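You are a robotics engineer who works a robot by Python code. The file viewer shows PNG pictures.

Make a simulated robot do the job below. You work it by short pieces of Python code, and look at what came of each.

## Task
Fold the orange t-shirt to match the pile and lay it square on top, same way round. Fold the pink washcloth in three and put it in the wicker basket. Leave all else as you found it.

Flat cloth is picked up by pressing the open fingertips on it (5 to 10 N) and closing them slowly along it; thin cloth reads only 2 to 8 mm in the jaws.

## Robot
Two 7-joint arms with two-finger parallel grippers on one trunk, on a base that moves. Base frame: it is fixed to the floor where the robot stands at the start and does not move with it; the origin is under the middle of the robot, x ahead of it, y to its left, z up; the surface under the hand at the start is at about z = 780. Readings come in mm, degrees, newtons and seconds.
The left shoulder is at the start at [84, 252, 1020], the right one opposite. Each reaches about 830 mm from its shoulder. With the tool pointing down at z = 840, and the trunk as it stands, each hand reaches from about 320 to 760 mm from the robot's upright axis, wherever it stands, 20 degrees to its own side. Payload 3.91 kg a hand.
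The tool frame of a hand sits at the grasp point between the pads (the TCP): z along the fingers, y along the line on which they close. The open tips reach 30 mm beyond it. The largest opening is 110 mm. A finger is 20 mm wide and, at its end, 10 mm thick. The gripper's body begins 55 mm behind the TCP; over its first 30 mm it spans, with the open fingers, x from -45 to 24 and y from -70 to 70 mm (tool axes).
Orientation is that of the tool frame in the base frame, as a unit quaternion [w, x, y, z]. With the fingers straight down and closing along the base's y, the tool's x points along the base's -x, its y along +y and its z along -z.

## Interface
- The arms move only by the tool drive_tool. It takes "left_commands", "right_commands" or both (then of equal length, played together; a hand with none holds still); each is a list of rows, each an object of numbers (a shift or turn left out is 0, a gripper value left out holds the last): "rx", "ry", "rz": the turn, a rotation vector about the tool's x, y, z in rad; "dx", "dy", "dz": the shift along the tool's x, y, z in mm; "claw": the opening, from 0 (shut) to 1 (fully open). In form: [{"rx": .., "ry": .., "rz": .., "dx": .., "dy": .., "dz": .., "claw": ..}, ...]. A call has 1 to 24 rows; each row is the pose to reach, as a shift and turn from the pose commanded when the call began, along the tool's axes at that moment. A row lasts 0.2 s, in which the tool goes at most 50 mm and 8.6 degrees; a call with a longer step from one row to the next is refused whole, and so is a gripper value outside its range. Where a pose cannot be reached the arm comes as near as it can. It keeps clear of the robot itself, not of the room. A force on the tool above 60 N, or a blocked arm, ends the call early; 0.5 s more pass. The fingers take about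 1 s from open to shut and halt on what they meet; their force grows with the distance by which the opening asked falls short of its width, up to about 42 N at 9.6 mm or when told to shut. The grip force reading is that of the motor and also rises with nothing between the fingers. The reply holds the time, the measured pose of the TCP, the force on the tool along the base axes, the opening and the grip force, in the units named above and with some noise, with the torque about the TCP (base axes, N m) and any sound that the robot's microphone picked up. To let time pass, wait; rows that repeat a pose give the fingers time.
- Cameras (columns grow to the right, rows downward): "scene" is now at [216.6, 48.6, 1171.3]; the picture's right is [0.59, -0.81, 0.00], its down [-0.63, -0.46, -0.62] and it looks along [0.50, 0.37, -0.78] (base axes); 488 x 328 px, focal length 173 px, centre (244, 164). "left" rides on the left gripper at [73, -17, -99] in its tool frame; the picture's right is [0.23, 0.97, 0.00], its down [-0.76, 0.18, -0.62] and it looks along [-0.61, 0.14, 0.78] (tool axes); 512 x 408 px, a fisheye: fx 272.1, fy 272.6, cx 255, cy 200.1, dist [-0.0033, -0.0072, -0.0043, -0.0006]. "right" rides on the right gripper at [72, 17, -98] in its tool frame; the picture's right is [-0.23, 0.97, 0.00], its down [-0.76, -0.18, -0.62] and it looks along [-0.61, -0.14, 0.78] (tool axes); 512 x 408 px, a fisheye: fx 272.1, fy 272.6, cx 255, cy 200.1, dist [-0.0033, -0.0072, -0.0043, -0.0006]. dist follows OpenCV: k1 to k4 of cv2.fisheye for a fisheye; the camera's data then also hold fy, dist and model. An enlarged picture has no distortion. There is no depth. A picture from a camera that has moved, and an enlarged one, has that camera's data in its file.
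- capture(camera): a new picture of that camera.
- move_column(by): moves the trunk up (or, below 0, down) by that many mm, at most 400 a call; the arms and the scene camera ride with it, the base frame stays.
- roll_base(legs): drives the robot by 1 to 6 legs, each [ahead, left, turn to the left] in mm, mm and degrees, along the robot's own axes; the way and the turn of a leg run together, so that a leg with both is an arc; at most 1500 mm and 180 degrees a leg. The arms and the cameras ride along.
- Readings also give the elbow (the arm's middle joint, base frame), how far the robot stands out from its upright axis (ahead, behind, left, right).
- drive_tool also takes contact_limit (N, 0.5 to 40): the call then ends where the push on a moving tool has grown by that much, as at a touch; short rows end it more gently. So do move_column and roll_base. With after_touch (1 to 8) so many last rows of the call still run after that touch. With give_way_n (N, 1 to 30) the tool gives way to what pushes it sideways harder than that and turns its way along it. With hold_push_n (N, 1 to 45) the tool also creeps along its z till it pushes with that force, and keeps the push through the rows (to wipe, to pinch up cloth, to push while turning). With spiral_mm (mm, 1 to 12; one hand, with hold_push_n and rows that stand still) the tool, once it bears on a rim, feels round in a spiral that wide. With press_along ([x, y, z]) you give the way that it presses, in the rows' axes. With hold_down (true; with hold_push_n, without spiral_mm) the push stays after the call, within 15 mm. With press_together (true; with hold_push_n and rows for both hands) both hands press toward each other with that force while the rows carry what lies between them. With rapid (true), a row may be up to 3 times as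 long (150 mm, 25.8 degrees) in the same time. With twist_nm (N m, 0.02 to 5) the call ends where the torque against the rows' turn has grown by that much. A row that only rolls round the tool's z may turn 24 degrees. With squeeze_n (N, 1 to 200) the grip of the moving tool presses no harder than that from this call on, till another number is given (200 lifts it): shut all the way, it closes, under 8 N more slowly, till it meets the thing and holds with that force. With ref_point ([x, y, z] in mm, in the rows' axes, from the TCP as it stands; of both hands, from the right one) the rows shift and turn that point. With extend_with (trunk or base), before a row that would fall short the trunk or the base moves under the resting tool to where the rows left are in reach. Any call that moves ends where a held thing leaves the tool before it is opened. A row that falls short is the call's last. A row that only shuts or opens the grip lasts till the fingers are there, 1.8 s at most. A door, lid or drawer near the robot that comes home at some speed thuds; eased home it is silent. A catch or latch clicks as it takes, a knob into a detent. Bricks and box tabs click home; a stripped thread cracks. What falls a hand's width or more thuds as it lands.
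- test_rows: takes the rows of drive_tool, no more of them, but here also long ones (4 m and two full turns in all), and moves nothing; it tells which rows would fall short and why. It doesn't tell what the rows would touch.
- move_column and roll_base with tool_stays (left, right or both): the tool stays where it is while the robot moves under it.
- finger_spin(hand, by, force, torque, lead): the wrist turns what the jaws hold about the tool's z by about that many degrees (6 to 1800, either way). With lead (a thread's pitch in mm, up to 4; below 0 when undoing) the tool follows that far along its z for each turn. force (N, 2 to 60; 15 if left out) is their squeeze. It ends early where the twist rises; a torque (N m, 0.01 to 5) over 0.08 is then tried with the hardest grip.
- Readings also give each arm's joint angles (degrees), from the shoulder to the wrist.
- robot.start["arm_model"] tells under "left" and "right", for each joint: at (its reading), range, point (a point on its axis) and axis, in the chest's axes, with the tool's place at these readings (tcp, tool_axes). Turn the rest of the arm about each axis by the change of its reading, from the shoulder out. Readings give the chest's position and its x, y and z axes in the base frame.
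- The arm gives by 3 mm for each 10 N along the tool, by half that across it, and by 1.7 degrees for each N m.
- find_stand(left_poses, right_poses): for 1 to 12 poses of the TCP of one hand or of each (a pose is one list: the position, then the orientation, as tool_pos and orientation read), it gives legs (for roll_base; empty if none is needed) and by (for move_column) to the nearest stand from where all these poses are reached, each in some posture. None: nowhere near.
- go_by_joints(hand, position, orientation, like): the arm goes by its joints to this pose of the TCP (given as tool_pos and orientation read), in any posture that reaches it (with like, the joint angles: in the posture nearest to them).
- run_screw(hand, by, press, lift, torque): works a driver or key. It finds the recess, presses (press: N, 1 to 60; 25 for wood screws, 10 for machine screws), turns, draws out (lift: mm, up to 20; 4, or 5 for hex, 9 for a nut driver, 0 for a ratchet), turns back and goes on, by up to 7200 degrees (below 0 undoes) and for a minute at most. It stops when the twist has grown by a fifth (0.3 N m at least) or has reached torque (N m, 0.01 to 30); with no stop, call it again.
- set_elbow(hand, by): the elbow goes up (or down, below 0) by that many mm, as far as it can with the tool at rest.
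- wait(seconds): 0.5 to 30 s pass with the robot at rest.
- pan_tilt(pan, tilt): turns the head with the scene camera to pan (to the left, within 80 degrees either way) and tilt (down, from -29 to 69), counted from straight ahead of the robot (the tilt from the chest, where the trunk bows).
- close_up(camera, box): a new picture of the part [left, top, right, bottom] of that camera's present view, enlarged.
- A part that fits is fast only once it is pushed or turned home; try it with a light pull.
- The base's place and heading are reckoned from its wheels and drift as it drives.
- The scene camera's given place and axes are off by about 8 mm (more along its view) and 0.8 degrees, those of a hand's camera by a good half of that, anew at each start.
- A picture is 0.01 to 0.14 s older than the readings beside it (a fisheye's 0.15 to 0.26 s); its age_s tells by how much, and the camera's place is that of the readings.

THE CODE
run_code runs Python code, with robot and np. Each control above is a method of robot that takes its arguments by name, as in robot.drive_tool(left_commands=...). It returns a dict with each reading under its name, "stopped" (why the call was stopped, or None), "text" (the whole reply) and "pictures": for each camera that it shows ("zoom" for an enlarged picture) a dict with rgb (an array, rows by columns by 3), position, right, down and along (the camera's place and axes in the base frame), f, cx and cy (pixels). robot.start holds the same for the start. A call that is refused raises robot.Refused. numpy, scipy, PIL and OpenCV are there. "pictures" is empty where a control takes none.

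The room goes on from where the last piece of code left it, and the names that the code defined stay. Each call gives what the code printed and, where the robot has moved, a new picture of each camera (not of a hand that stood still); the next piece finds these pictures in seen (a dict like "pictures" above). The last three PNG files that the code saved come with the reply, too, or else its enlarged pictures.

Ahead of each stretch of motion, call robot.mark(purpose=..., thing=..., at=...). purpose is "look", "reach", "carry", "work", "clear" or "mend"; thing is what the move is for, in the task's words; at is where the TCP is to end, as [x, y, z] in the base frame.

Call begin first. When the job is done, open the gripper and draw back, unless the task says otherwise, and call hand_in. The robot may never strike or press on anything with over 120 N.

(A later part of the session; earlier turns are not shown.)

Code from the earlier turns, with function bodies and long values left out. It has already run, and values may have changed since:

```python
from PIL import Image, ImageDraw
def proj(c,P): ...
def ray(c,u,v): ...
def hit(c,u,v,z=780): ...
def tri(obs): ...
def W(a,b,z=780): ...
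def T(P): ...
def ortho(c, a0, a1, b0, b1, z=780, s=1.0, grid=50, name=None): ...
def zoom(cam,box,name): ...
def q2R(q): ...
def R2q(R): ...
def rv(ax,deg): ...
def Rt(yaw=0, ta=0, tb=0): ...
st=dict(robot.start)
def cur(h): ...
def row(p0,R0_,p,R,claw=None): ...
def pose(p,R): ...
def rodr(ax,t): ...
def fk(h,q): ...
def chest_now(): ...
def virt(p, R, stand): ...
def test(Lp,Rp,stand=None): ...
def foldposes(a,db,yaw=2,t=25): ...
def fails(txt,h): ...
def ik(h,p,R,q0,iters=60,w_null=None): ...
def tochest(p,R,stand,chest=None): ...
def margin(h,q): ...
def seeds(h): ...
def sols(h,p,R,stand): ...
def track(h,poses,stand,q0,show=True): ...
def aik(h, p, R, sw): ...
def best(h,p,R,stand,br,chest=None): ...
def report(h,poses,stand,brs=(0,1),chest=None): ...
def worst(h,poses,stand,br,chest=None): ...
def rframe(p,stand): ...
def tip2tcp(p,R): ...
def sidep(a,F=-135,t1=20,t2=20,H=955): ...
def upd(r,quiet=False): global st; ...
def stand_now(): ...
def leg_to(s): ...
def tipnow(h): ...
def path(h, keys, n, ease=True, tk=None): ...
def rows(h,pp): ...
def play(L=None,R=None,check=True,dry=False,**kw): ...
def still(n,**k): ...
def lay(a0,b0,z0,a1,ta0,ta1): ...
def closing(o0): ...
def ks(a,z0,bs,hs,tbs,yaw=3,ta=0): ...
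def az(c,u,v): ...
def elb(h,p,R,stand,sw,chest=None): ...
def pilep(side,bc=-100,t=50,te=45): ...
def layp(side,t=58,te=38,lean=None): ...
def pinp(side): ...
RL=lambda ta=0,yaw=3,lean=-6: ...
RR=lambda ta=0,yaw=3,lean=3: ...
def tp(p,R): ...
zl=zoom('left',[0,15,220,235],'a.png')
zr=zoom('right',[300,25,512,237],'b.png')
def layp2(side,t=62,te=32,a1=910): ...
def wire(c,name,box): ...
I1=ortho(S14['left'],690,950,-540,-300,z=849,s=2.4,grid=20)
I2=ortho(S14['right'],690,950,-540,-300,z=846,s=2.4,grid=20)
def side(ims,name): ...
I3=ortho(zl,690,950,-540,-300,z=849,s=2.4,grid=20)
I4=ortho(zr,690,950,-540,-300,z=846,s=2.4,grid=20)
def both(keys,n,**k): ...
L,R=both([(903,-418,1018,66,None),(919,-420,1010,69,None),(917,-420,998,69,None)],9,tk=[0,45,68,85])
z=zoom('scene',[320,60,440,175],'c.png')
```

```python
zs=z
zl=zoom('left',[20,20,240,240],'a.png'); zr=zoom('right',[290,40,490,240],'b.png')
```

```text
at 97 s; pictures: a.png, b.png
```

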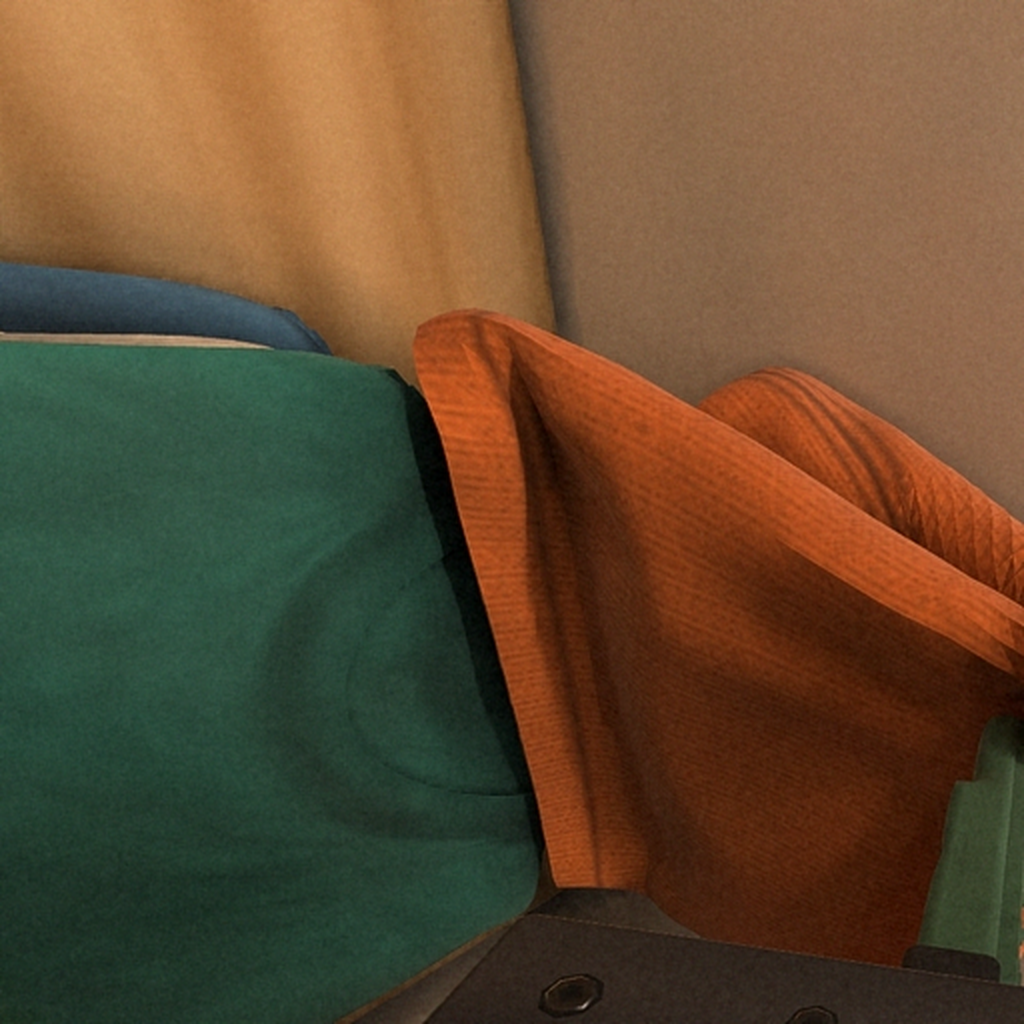

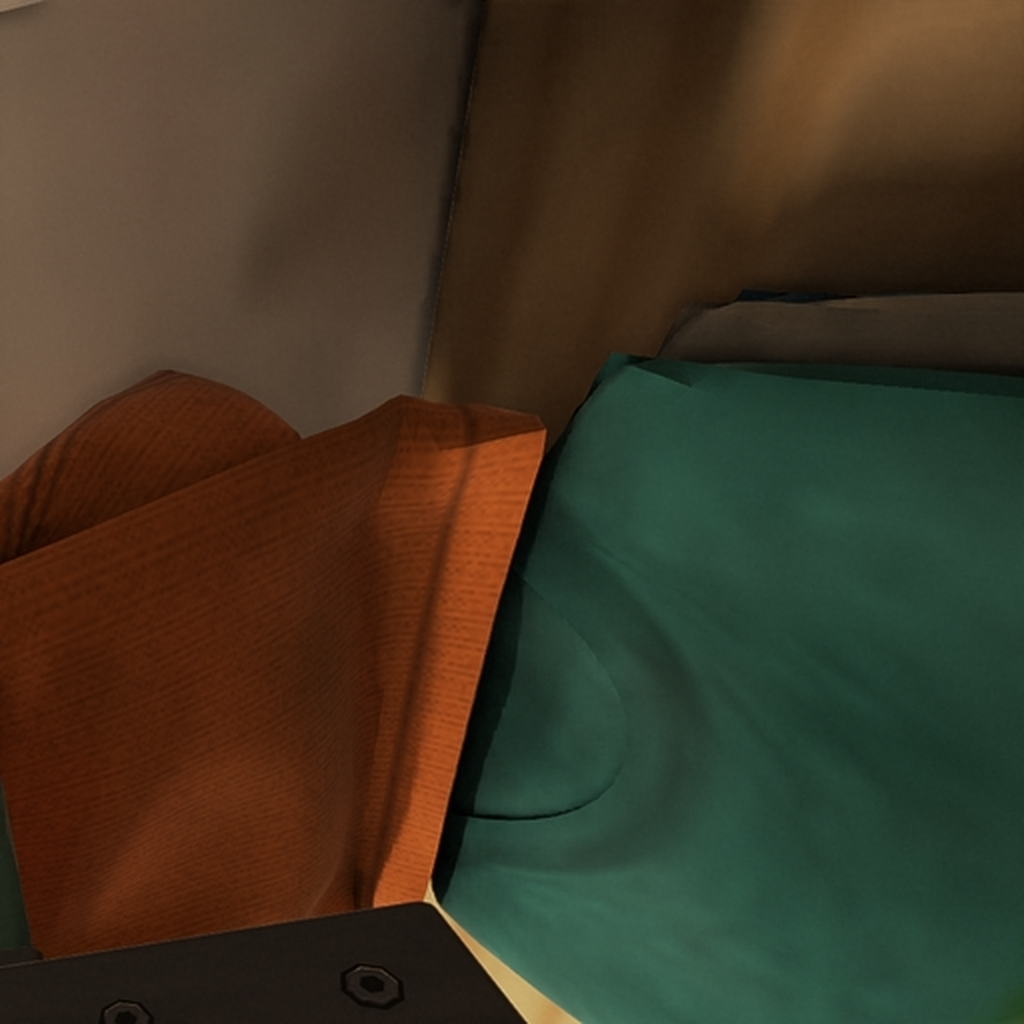

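```python
for n,(a,b) in dict(hemR=((555,887),(545,431)),seamR=((598,887),(470,440)),kneeR=((645,888),(402,398))).items():
    P,e=tri([(zl,a[0]/2,a[1]/2),(zr,b[0]/2,b[1]/2)]); print(n,T(P).round(1),np.round(e,1))
for n,(a,b) in dict(hemR=((555,887),(538,307)),farL=((395,372),(240,322))).items():
    P,e=tri([(zl,a[0]/2,a[1]/2),(zs,b[0]/2,b[1]/2)]); print(n,T(P).round(1),np.round(e,1))
print([T(hit(zr,615/2,355/2,z)).round() for z in (835,845,855)])
```

```text
hemR [ 900.4 -490.3  857.7] [2.6 2.6]
seamR [ 908.2 -490.5  867.1] [2.6 2.6]
kneeR [ 921.4 -498.7  872.3] [2.2 2.2]
hemR [ 904.1 -496.9  843.4] [5.8 5.8]
farL [ 922.  -350.3  810. ] [4.7 4.7]
[array([ 909., -497.,  835.]), array([ 903., -500.,  845.]), array([ 897., -503.,  855.])]
at 97 s; pictures: none, as the robot has not moved
```

```python
L,R=both([(908,-420,1014,68,None),(874,-420,1013,63,None),(835,-420,997,56,None)],11)
r=play(L,R)
z=zoom('scene',[320,60,440,175],'c.png')
```

```text
stopped: None | t 99.3
left tip [ 835.2 -362.3  998.6] F [0.3, -0.1, -0.4] open 6.8 grip 23.8 q [143.0, -7.0, -103.0, 54.0, 57.0, -88.0, 8.0] elb [ 640.  -42. 1116.]
right tip [ 835.4 -478.   994.8] F [0.3, 0.0, 0.1] open 6.5 grip 24.3 q [134.0, 22.0, -89.0, 62.0, -92.0, 43.0, 99.0] elb [ 348. -481. 1073.]
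at 100 s; pictures: scene, right, left, c.png
```

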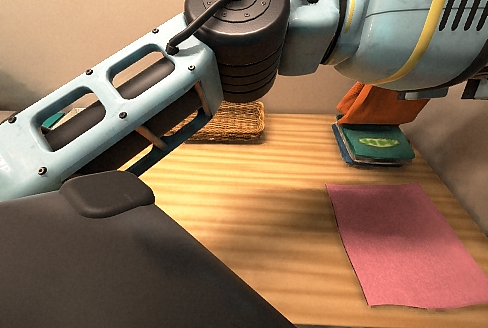

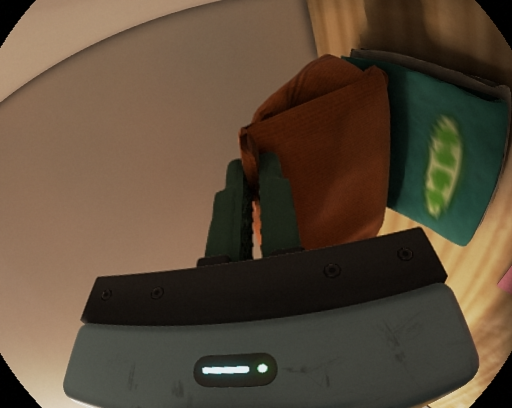

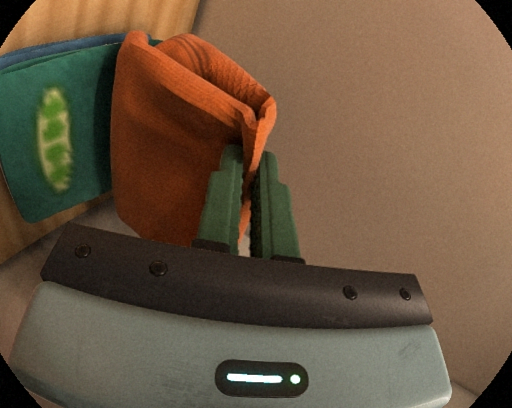

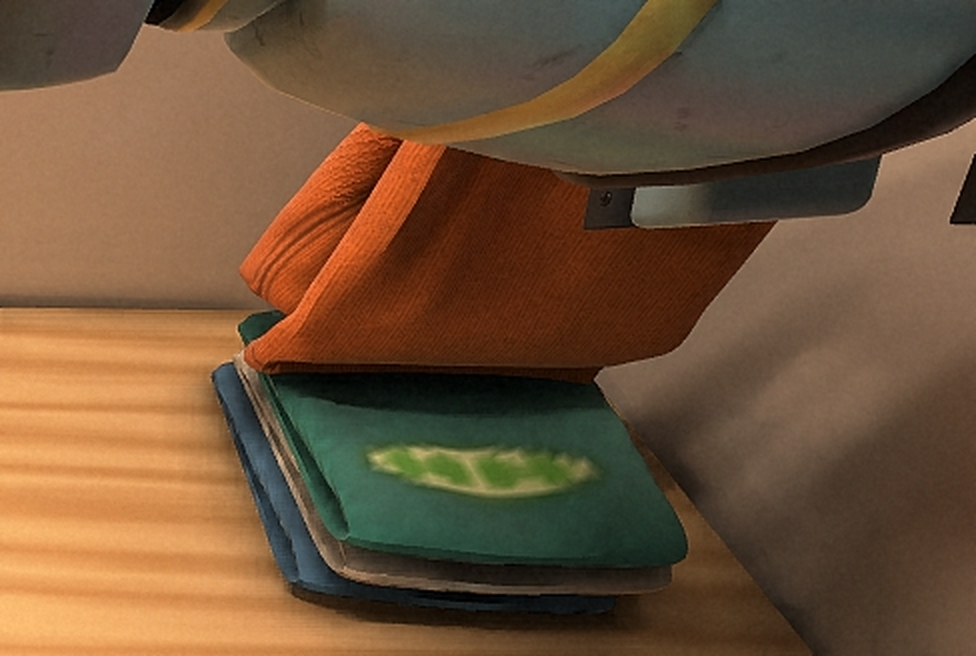

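```python
zs=z
zl=zoom('left',[50,15,270,235],'a.png'); zr=zoom('right',[260,35,470,245],'b.png')
for zz in (845,855): print(zz,T(hit(zs,250/2,358/2,zz+8)).round(),T(hit(zs,595/2,381/2,zz)).round(), 'print',T(hit(zs,480/2,468/2,zz)).round())
```

```text
845 [ 834. -308.  853.] [ 833. -484.  845.] print [ 767. -398.  845.]
855 [ 821. -300.  863.] [ 820. -471.  855.] print [ 756. -387.  855.]
at 100 s; pictures: a.png, b.png
```

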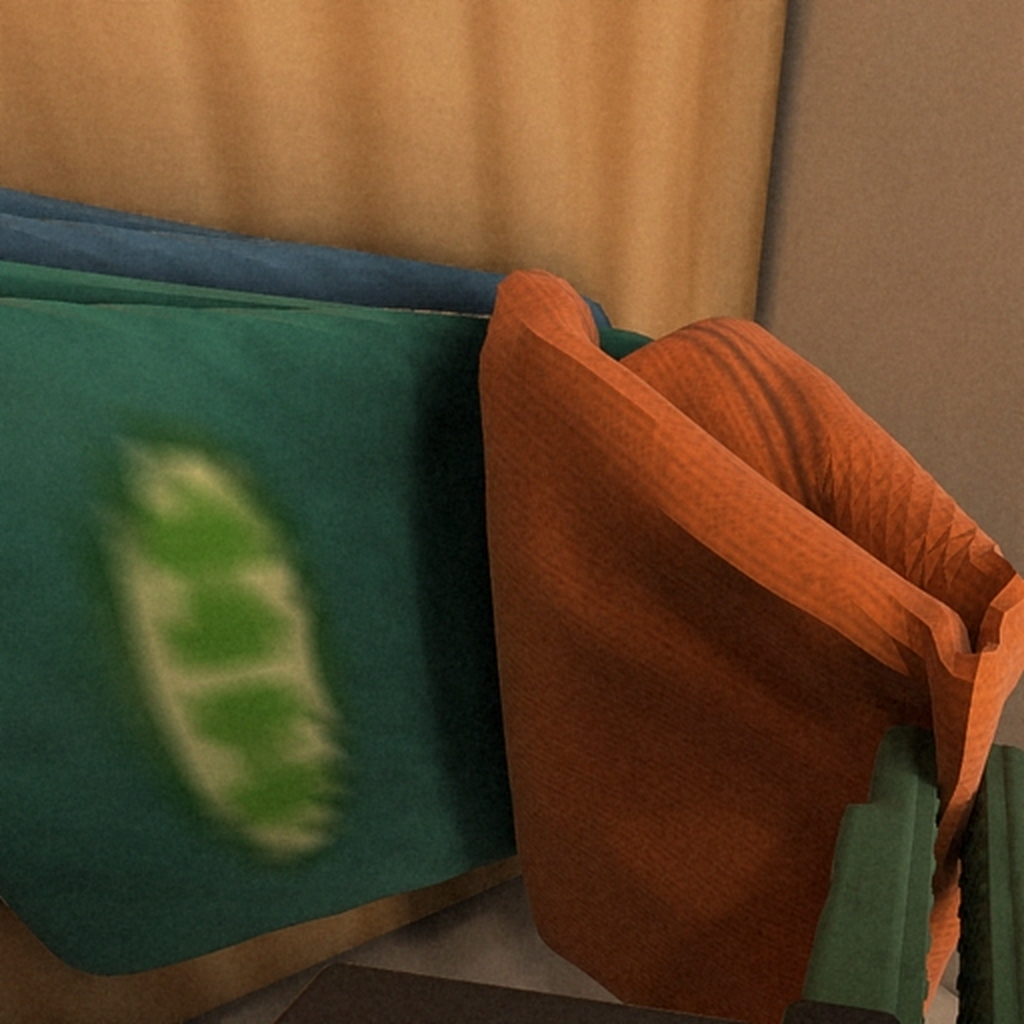

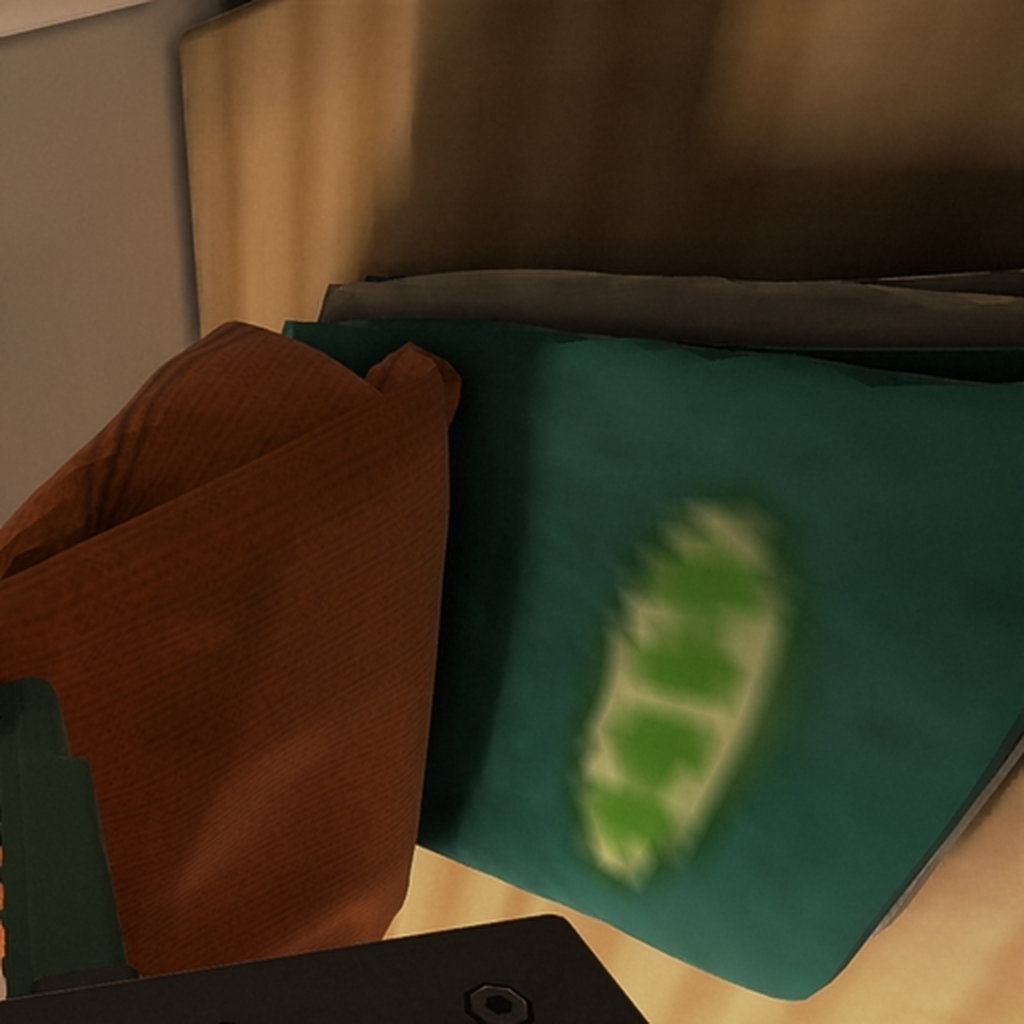

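```python
for zz in (850,858): print(zz,'R foot',T(hit(zr,410/2,345/2,zz)).round(),T(hit(zr,460/2,380/2,zz)).round(),'L foot',T(hit(zl,598/2,335/2,zz+4)).round(),T(hit(zl,530/2,270/2,zz+8)).round())
P,e=tri([(zl,482/2,375/2),(zr,405/2,900/2)]); print('kneeL',T(P).round(),e)
P,e=tri([(zl,538/2,930/2),(zr,445/2,400/2)]); print('kneeR',T(P).round(),e)
```

```text
850 R foot [ 856. -494.  850.] [ 843. -487.  850.] L foot [ 861. -338.  854.] [ 842. -326.  858.]
858 R foot [ 851. -496.  858.] [ 838. -489.  858.] L foot [ 855. -336.  862.] [ 837. -325.  866.]
kneeL [ 825. -343.  873.] [np.float64(2.806912858576369), np.float64(2.806912858576535)]
kneeR [ 820. -495.  887.] [np.float64(2.3238845824287493), np.float64(2.323884582429)]
at 100 s; pictures: none, as the robot has not moved
```

```python
robot.mark(purpose='mend',thing='orange t-shirt',at=W(810,-421,1003).tolist())
L,R=both([(842,-420,1020,58,None),(895,-421,1023,66,None),(918,-421,1015,70,None),(915,-421,1002,70,None),(895,-421,999,67,None),(866,-421,996,62,None),(835,-421,984,56,None)],24,tk=[0,32,85,118,140,165,195,228])
r=play(L,R)
if r:
    zs=zoom('scene',[320,60,440,175],'c.png'); zl=zoom('left',[50,15,270,235],'a.png'); zr=zoom('right',[260,35,470,245],'b.png')
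```

```text
stopped: None | t 105.4
left tip [ 834.2 -362.6  986.3] F [0.3, -0.2, -0.5] open 6.8 grip 23.4 q [141.0, -7.0, -103.0, 55.0, 56.0, -89.0, 9.0] elb [ 643.  -42. 1109.]
right tip [ 835.  -478.9  981.9] F [0.4, -0.2, 0.2] open 6.5 grip 23.8 q [133.0, 22.0, -90.0, 62.0, -93.0, 40.0, 100.0] elb [ 346. -483. 1069.]
at 106 s; pictures: scene, right, left, c.png, a.png, b.png
```

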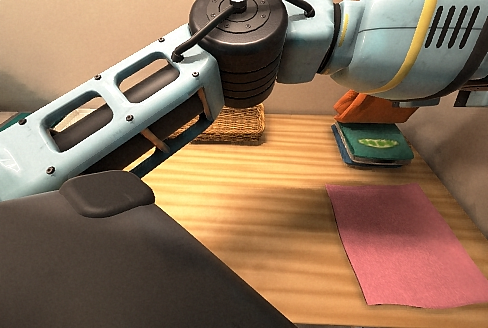

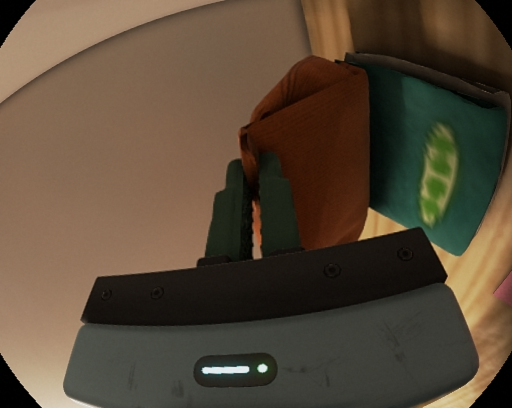

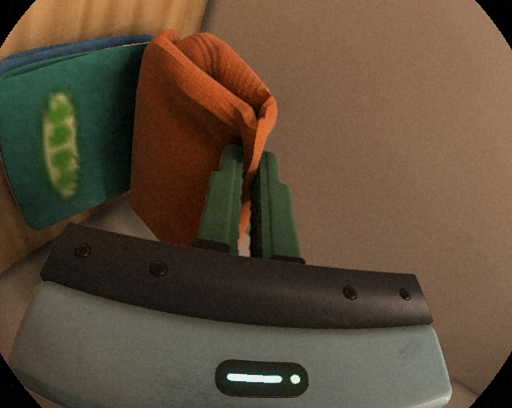

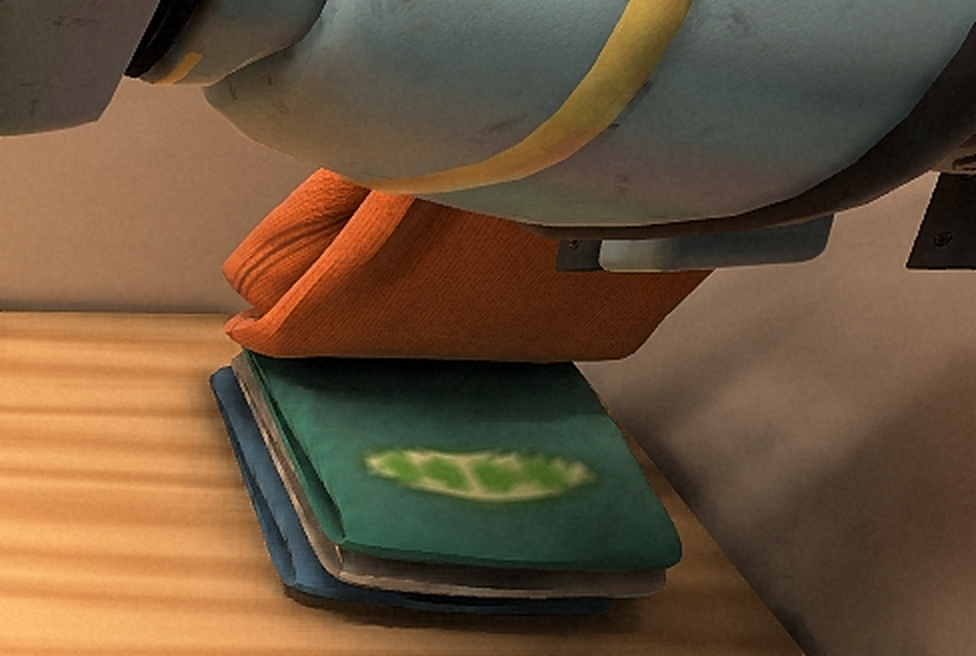

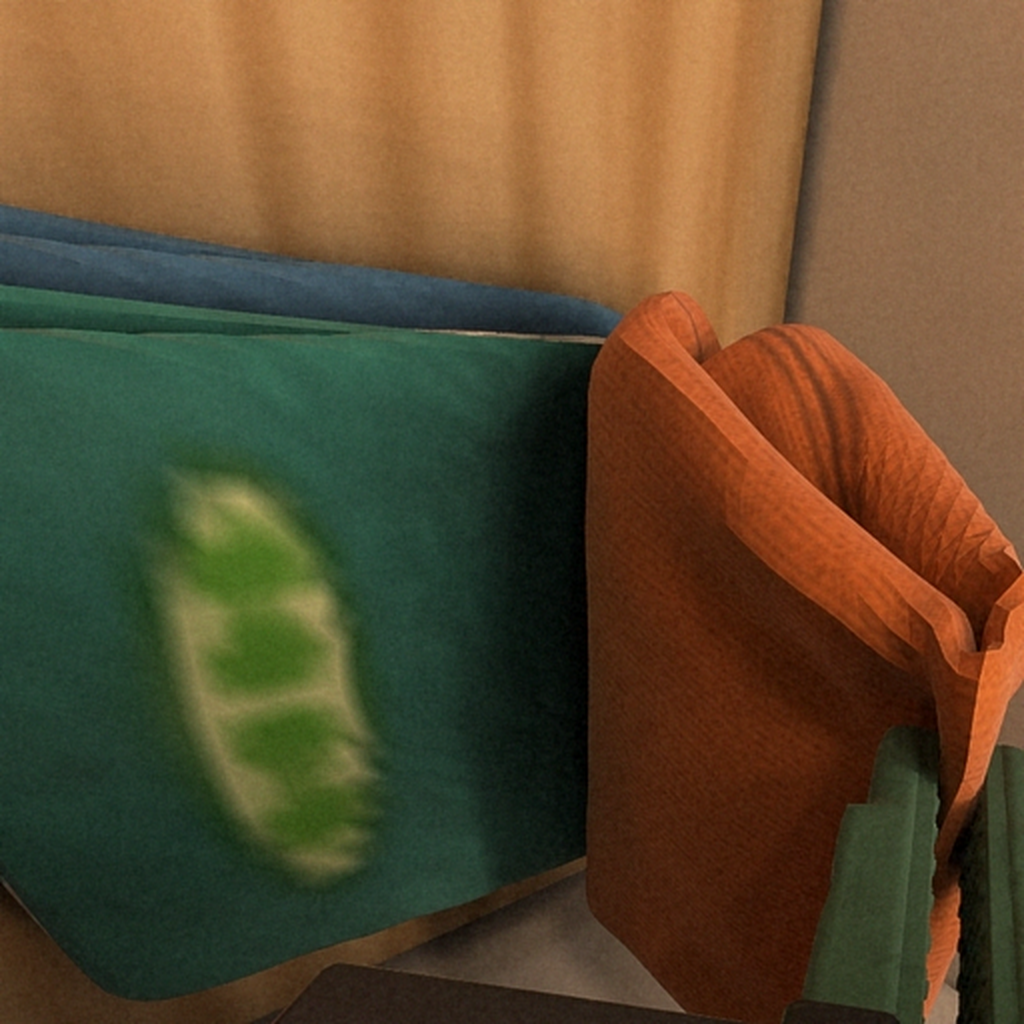

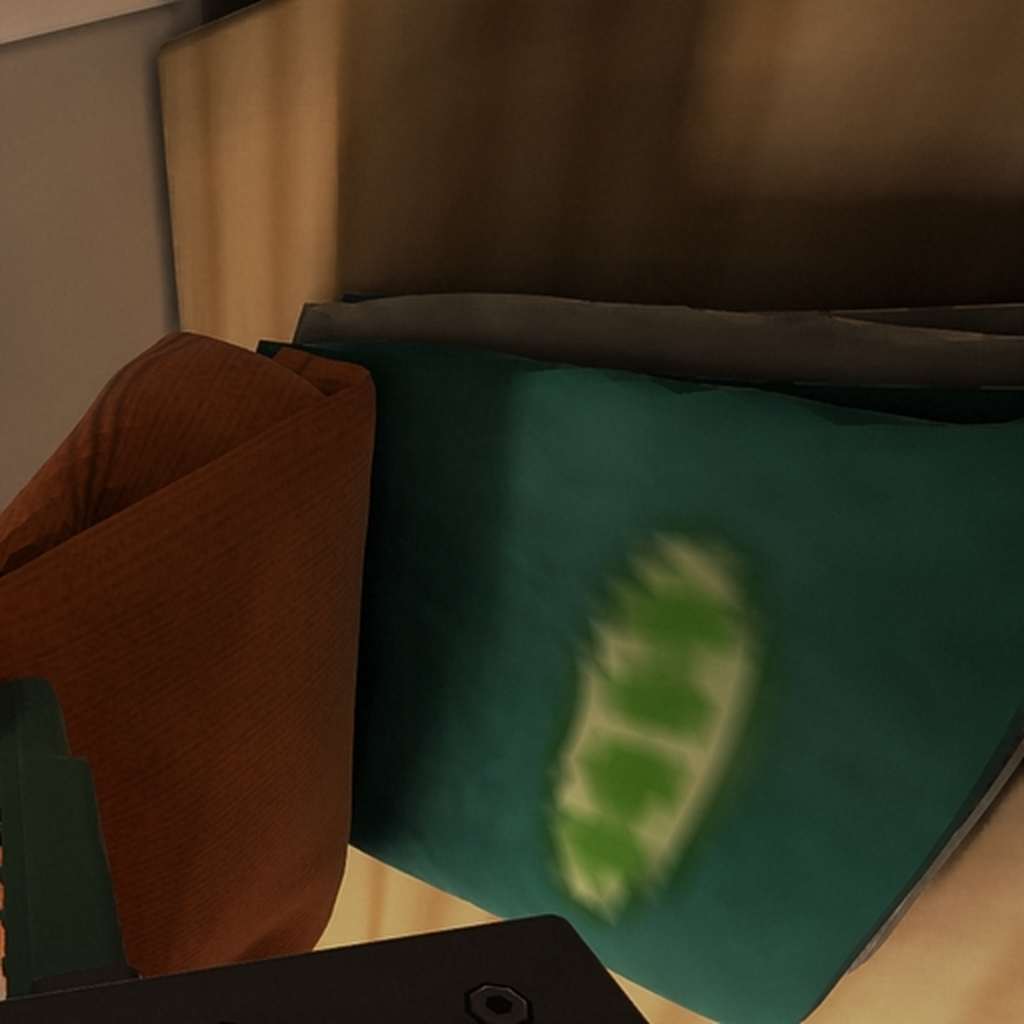

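```python
robot.mark(purpose='carry',thing='orange t-shirt',at=W(732,-419,898).tolist())
L,R=both([(800,-420,952,50,None),(769,-419,912,43,None),(749,-418,876,37,None)],14)
r=play(L,R)
if r:
    zs=zoom('scene',[320,70,440,185],'c.png'); print(st['stands out'])
```

```text
stopped: None | t 109.2
left tip [ 750.3 -360.7  878.1] F [0.5, -0.4, -0.1] open 6.8 grip 23.7 q [133.0, -4.0, -97.0, 66.0, 64.0, -90.0, 17.0] elb [ 662.  -35. 1067.]
right tip [ 749.4 -476.3  874.4] F [0.3, -0.2, 0.4] open 6.5 grip 23.8 q [132.0, 30.0, -98.0, 76.0, -92.0, 52.0, 105.0] elb [ 310. -510. 1057.]
[750.0, 320.0, 310.0, 460.0]
at 109 s; pictures: scene, right, left, c.png
```

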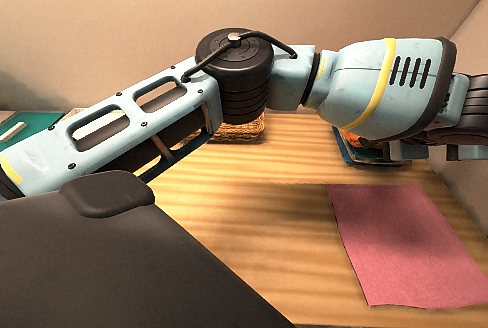

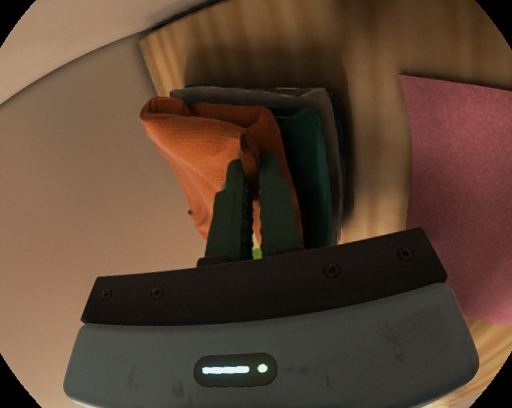

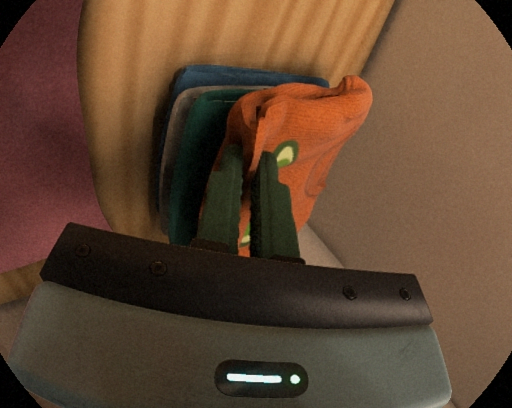

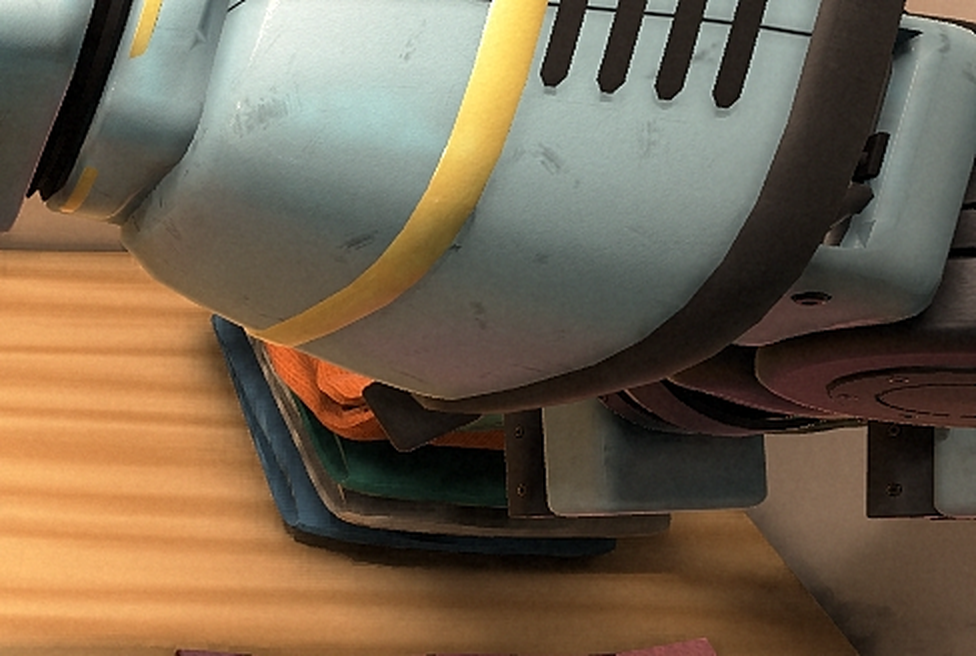

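```python
S15=dict(seen)
zl=zoom('left',[150,50,390,290],'a.png'); zr=zoom('right',[120,60,360,300],'b.png')
side([ortho(S15['left'],690,970,-540,-300,z=885,s=2.4,grid=20),ortho(S15['right'],690,970,-540,-300,z=882,s=2.4,grid=20)],'c.png')
```

```text
at 111 s; pictures: a.png, b.png, c.png
```

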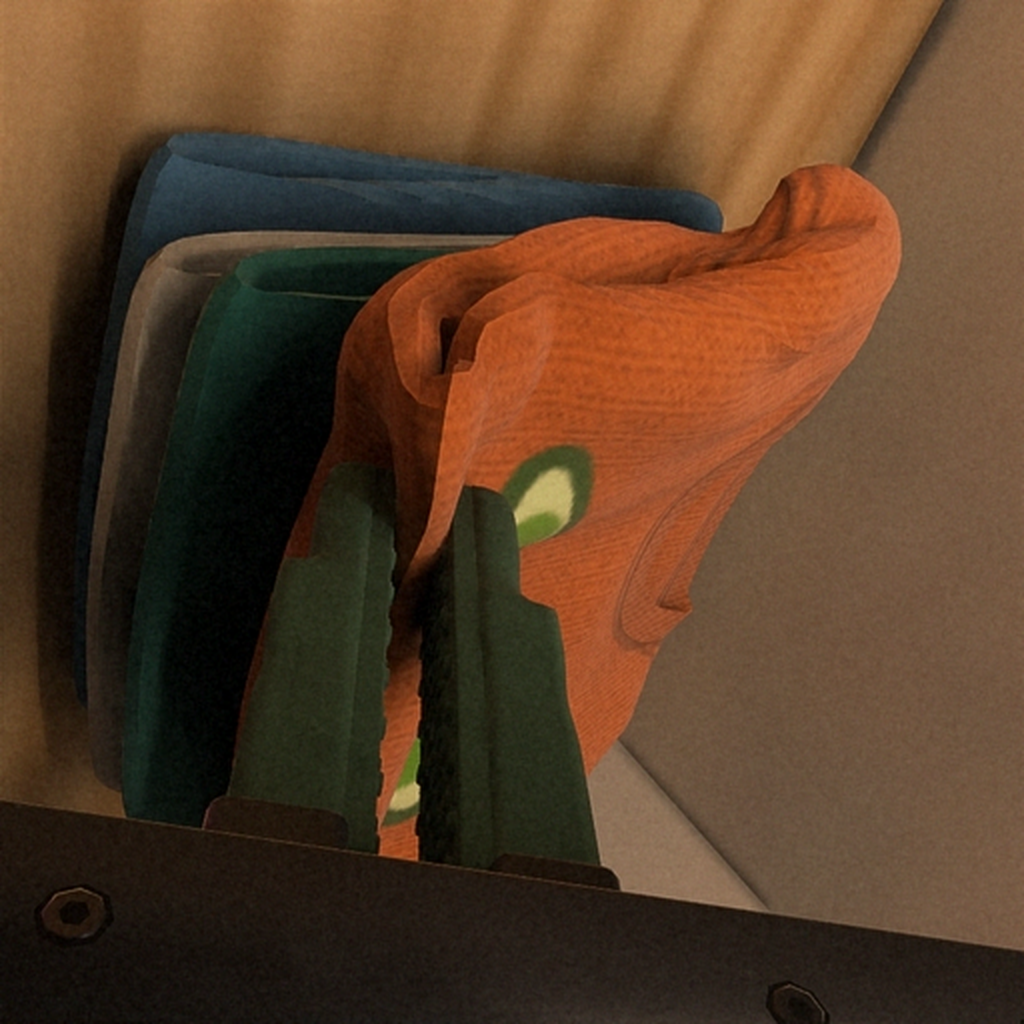

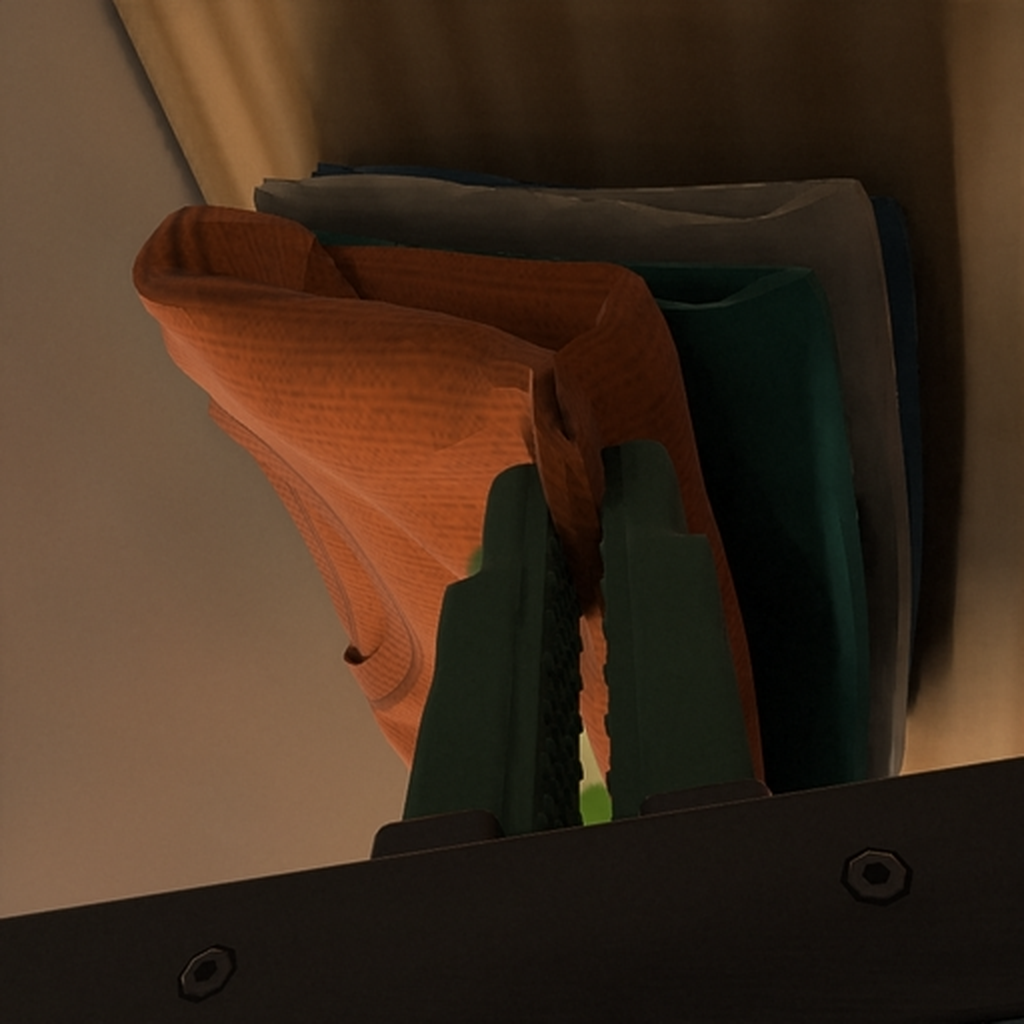

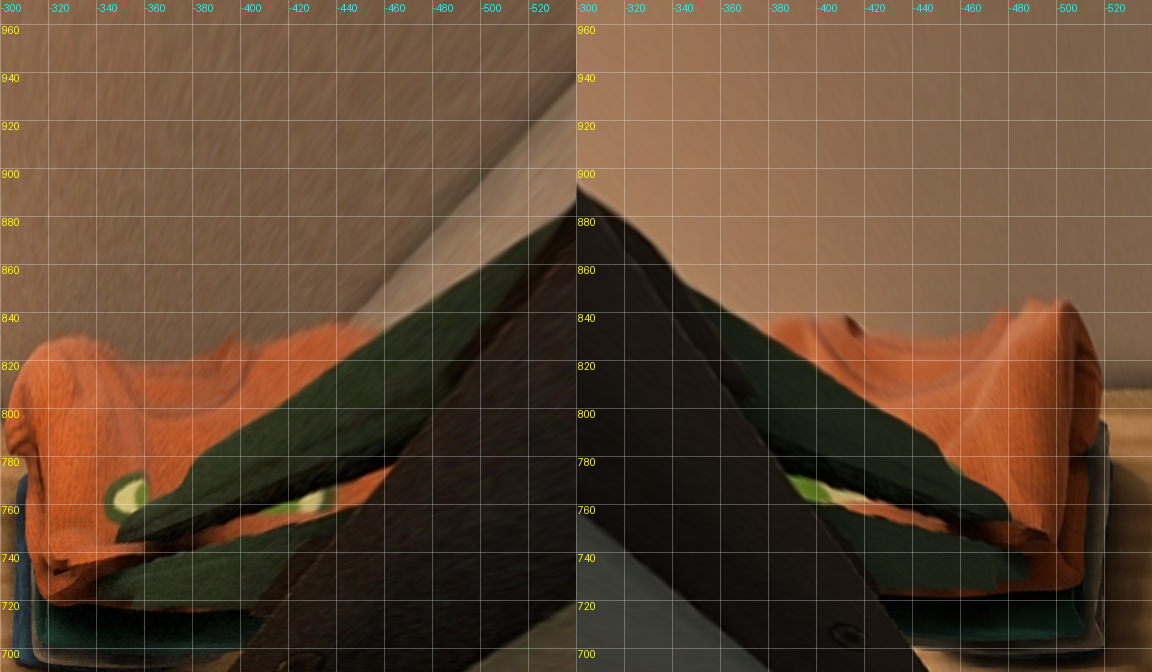

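```python
print(T(S15['left']['position']).round(),T(S15['right']['position']).round())
def tri_o(pl,pr,cl=None,cr=None):
    cl=cl or S15['left']; cr=cr or S15['right']
    P,e=tri([(cl,*proj(cl,W(*pl))),(cr,*proj(cr,W(*pr)))]); return T(P).round(),np.round(e,1)
print('neck',tri_o((797,-366,885),(803,-447,882)))
print('collar R tip',tri_o((828,-397,885),(839,-478,882)))
print('shoulder R',tri_o((836,-443,885),(844,-500,882)))
print('shoulder L',tri_o((829,-330,885),(838,-390,882)))
for z in (855,862): print('bottom fold',T(hit(zr,640/2,280/2,z)).round(),T(hit(zl,350/2,340/2,z)).round())
print('pile near',T(hit(zr,815/2,280/2,843)).round(),T(hit(zl,235/2,275/2,845)).round())
```

```text
[ 659. -278.  961.] [ 660. -548.  966.]
neck (array([ 860., -407.,  849.]), array([0.8, 0.8]))
collar R tip (array([ 906., -452.,  850.]), array([0.2, 0.2]))
shoulder R (array([ 885., -489.,  864.]), array([0.3, 0.3]))
shoulder L (array([ 886., -347.,  860.]), array([0.1, 0.1]))
bottom fold [ 749. -497.  855.] [ 743. -344.  855.]
bottom fold [ 743. -500.  862.] [ 737. -339.  862.]
pile near [ 727. -493.  843.] [ 728. -339.  845.]
at 111 s; pictures: none, as the robot has not moved
```

```python
robot.mark(purpose='clear',thing='orange t-shirt',at=W(660,-395,950).tolist())
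r=upd(robot.drive_tool(left_commands=still(1,claw=34/110),right_commands=still(1,claw=34/110)),True)
L=path('left',[((728,-360,909),RL(30,0,-6),36),((690,-340,935),RL(18,0,-4),42),((635,-322,925),RL(5,0,-2),44)],12)
R=path('right',[((728,-476,905),RR(30,0,0),36),((690,-466,931),RR(18,0,-1),42),((635,-462,921),RR(5,0,-2),44)],12)
for x in R[::3]+[R[-1]]: print(elb('right',x[0],x[1],stand_now(),[60,80]).round().tolist())
r=play(L,R)
```

```text
[[316.0, -487.0, 1129.0], [310.0, -508.0, 1073.0]]
[[313.0, -480.0, 1149.0], [312.0, -501.0, 1095.0]]
[[315.0, -471.0, 1164.0], [317.0, -494.0, 1112.0]]
[[312.0, -470.0, 1168.0], [315.0, -494.0, 1115.0]]
[[309.0, -473.0, 1167.0], [311.0, -496.0, 1113.0]]
stopped: None | t 114.8
left tip [ 634.5 -321.7  924.6] F [-0.1, -0.1, -0.2] open 42.0 grip 0.1 q [133.0, -1.0, -80.0, 71.0, 90.0, -102.0, 16.0] elb [ 674.  -19. 1076.]
right tip [ 634.1 -462.   921.2] F [0.2, -0.1, 0.3] open 43.5 grip 0.1 q [144.0, 28.0, -101.0, 76.0, -76.0, 88.0, 103.0] elb [ 310. -496. 1117.]
at 115 s; pictures: scene, right, left
```

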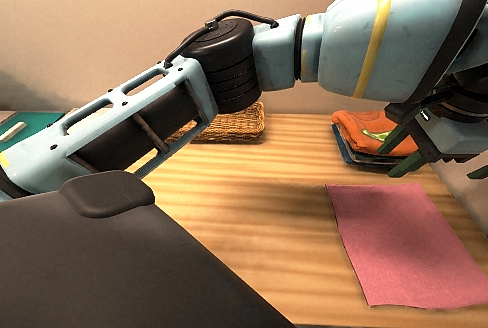

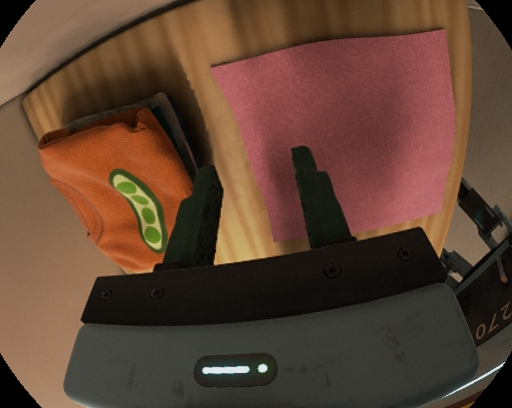

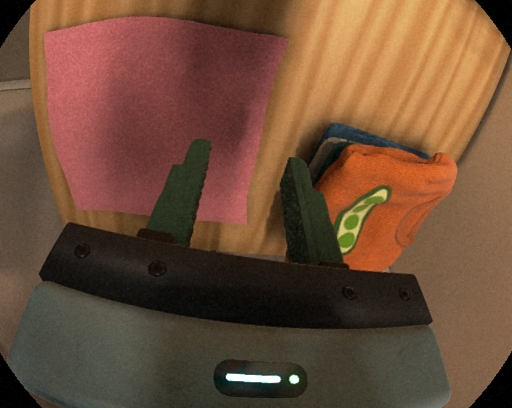

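```python
S16=dict(seen)
zl=zoom('left',[295,105,475,285],'a.png'); zr=zoom('right',[25,85,215,275],'b.png')
side([ortho(S16['left'],390,710,-580,-230,z=788,s=1.8,grid=20),ortho(S16['right'],390,710,-580,-230,z=783,s=1.8,grid=20)],'c.png')
```

```text
at 115 s; pictures: a.png, b.png, c.png
```

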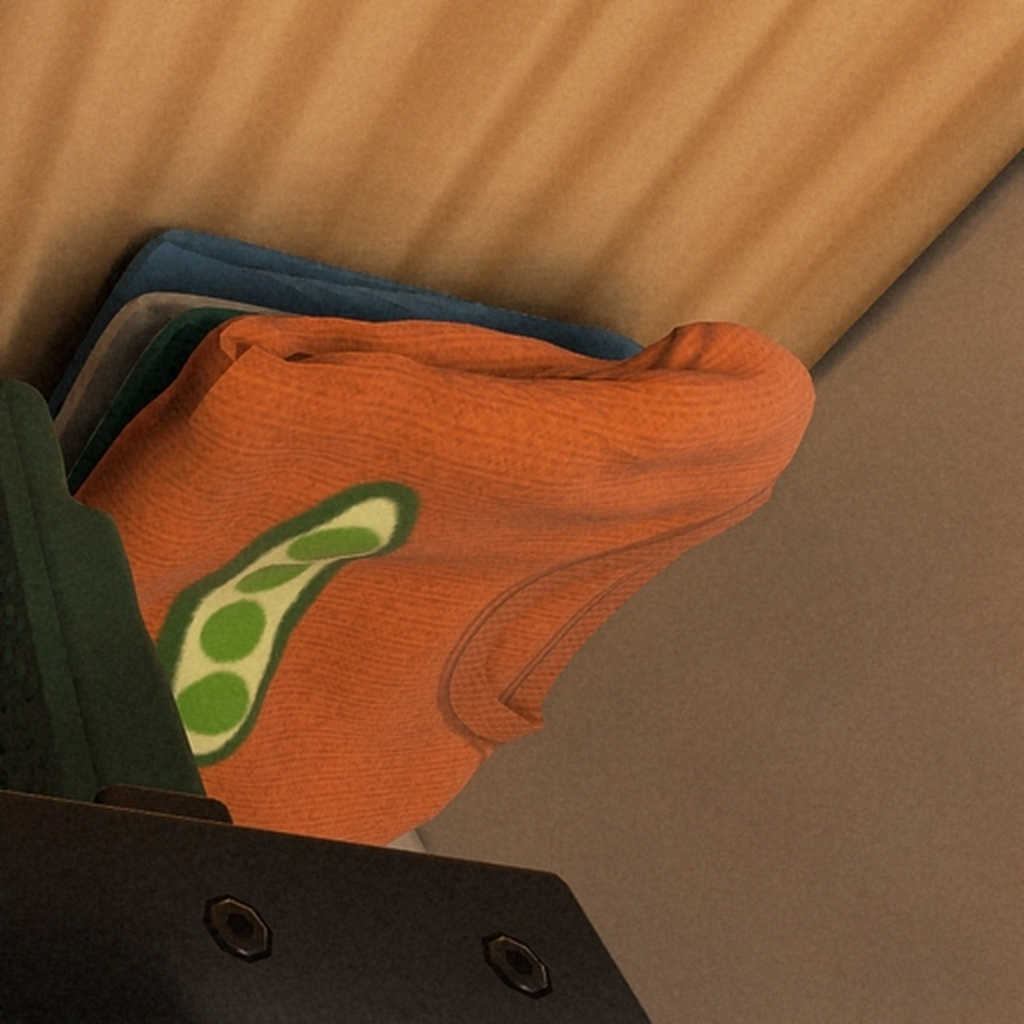

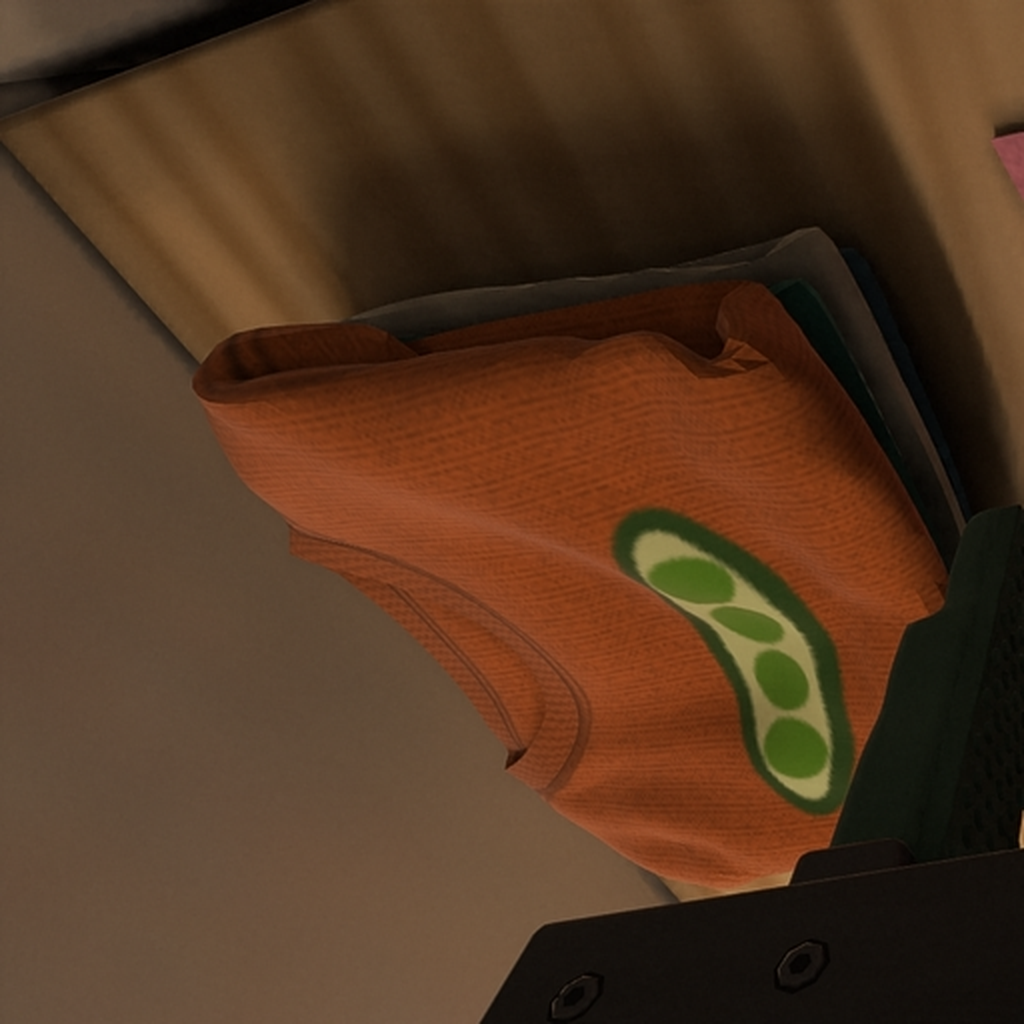

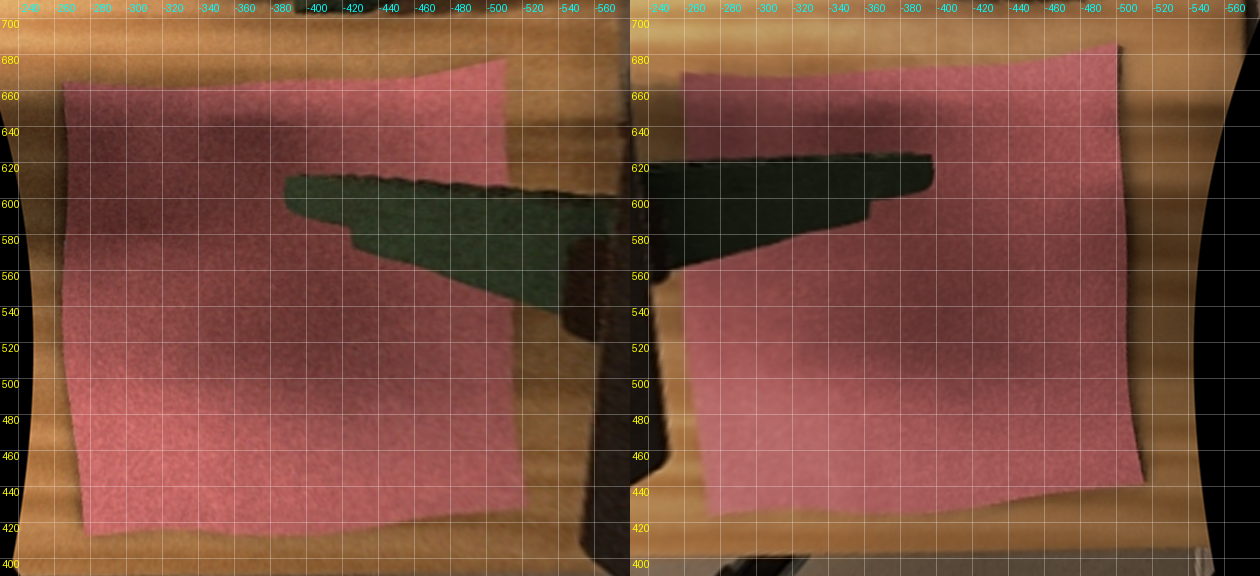

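```python
robot.mark(purpose='reach',thing='pink washcloth',at=W(590,-385,815).tolist())
L=path('left',[((590,-308,850),RL(0,3,0),44),((581,-305,795),RL(0,3,0),44)],9)
R=path('right',[((604,-465,846),RR(0,3,-3),44),((597,-466,790),RR(0,3,-3),44)],9)
e=[elb('right',x[0],x[1],stand_now(),[60,80,90]).round()[:,1].tolist() for x in R[::2]]; print(e)
r=play(L,R,dry=True)
```

```text
[[-476.0, -500.0, -505.0], [-484.0, -507.0, -512.0], [-489.0, -512.0, -516.0], [-495.0, -517.0, -520.0], [-498.0, -518.0, -521.0]]
TEST: every row is in reach
at 115 s; pictures: scene
```

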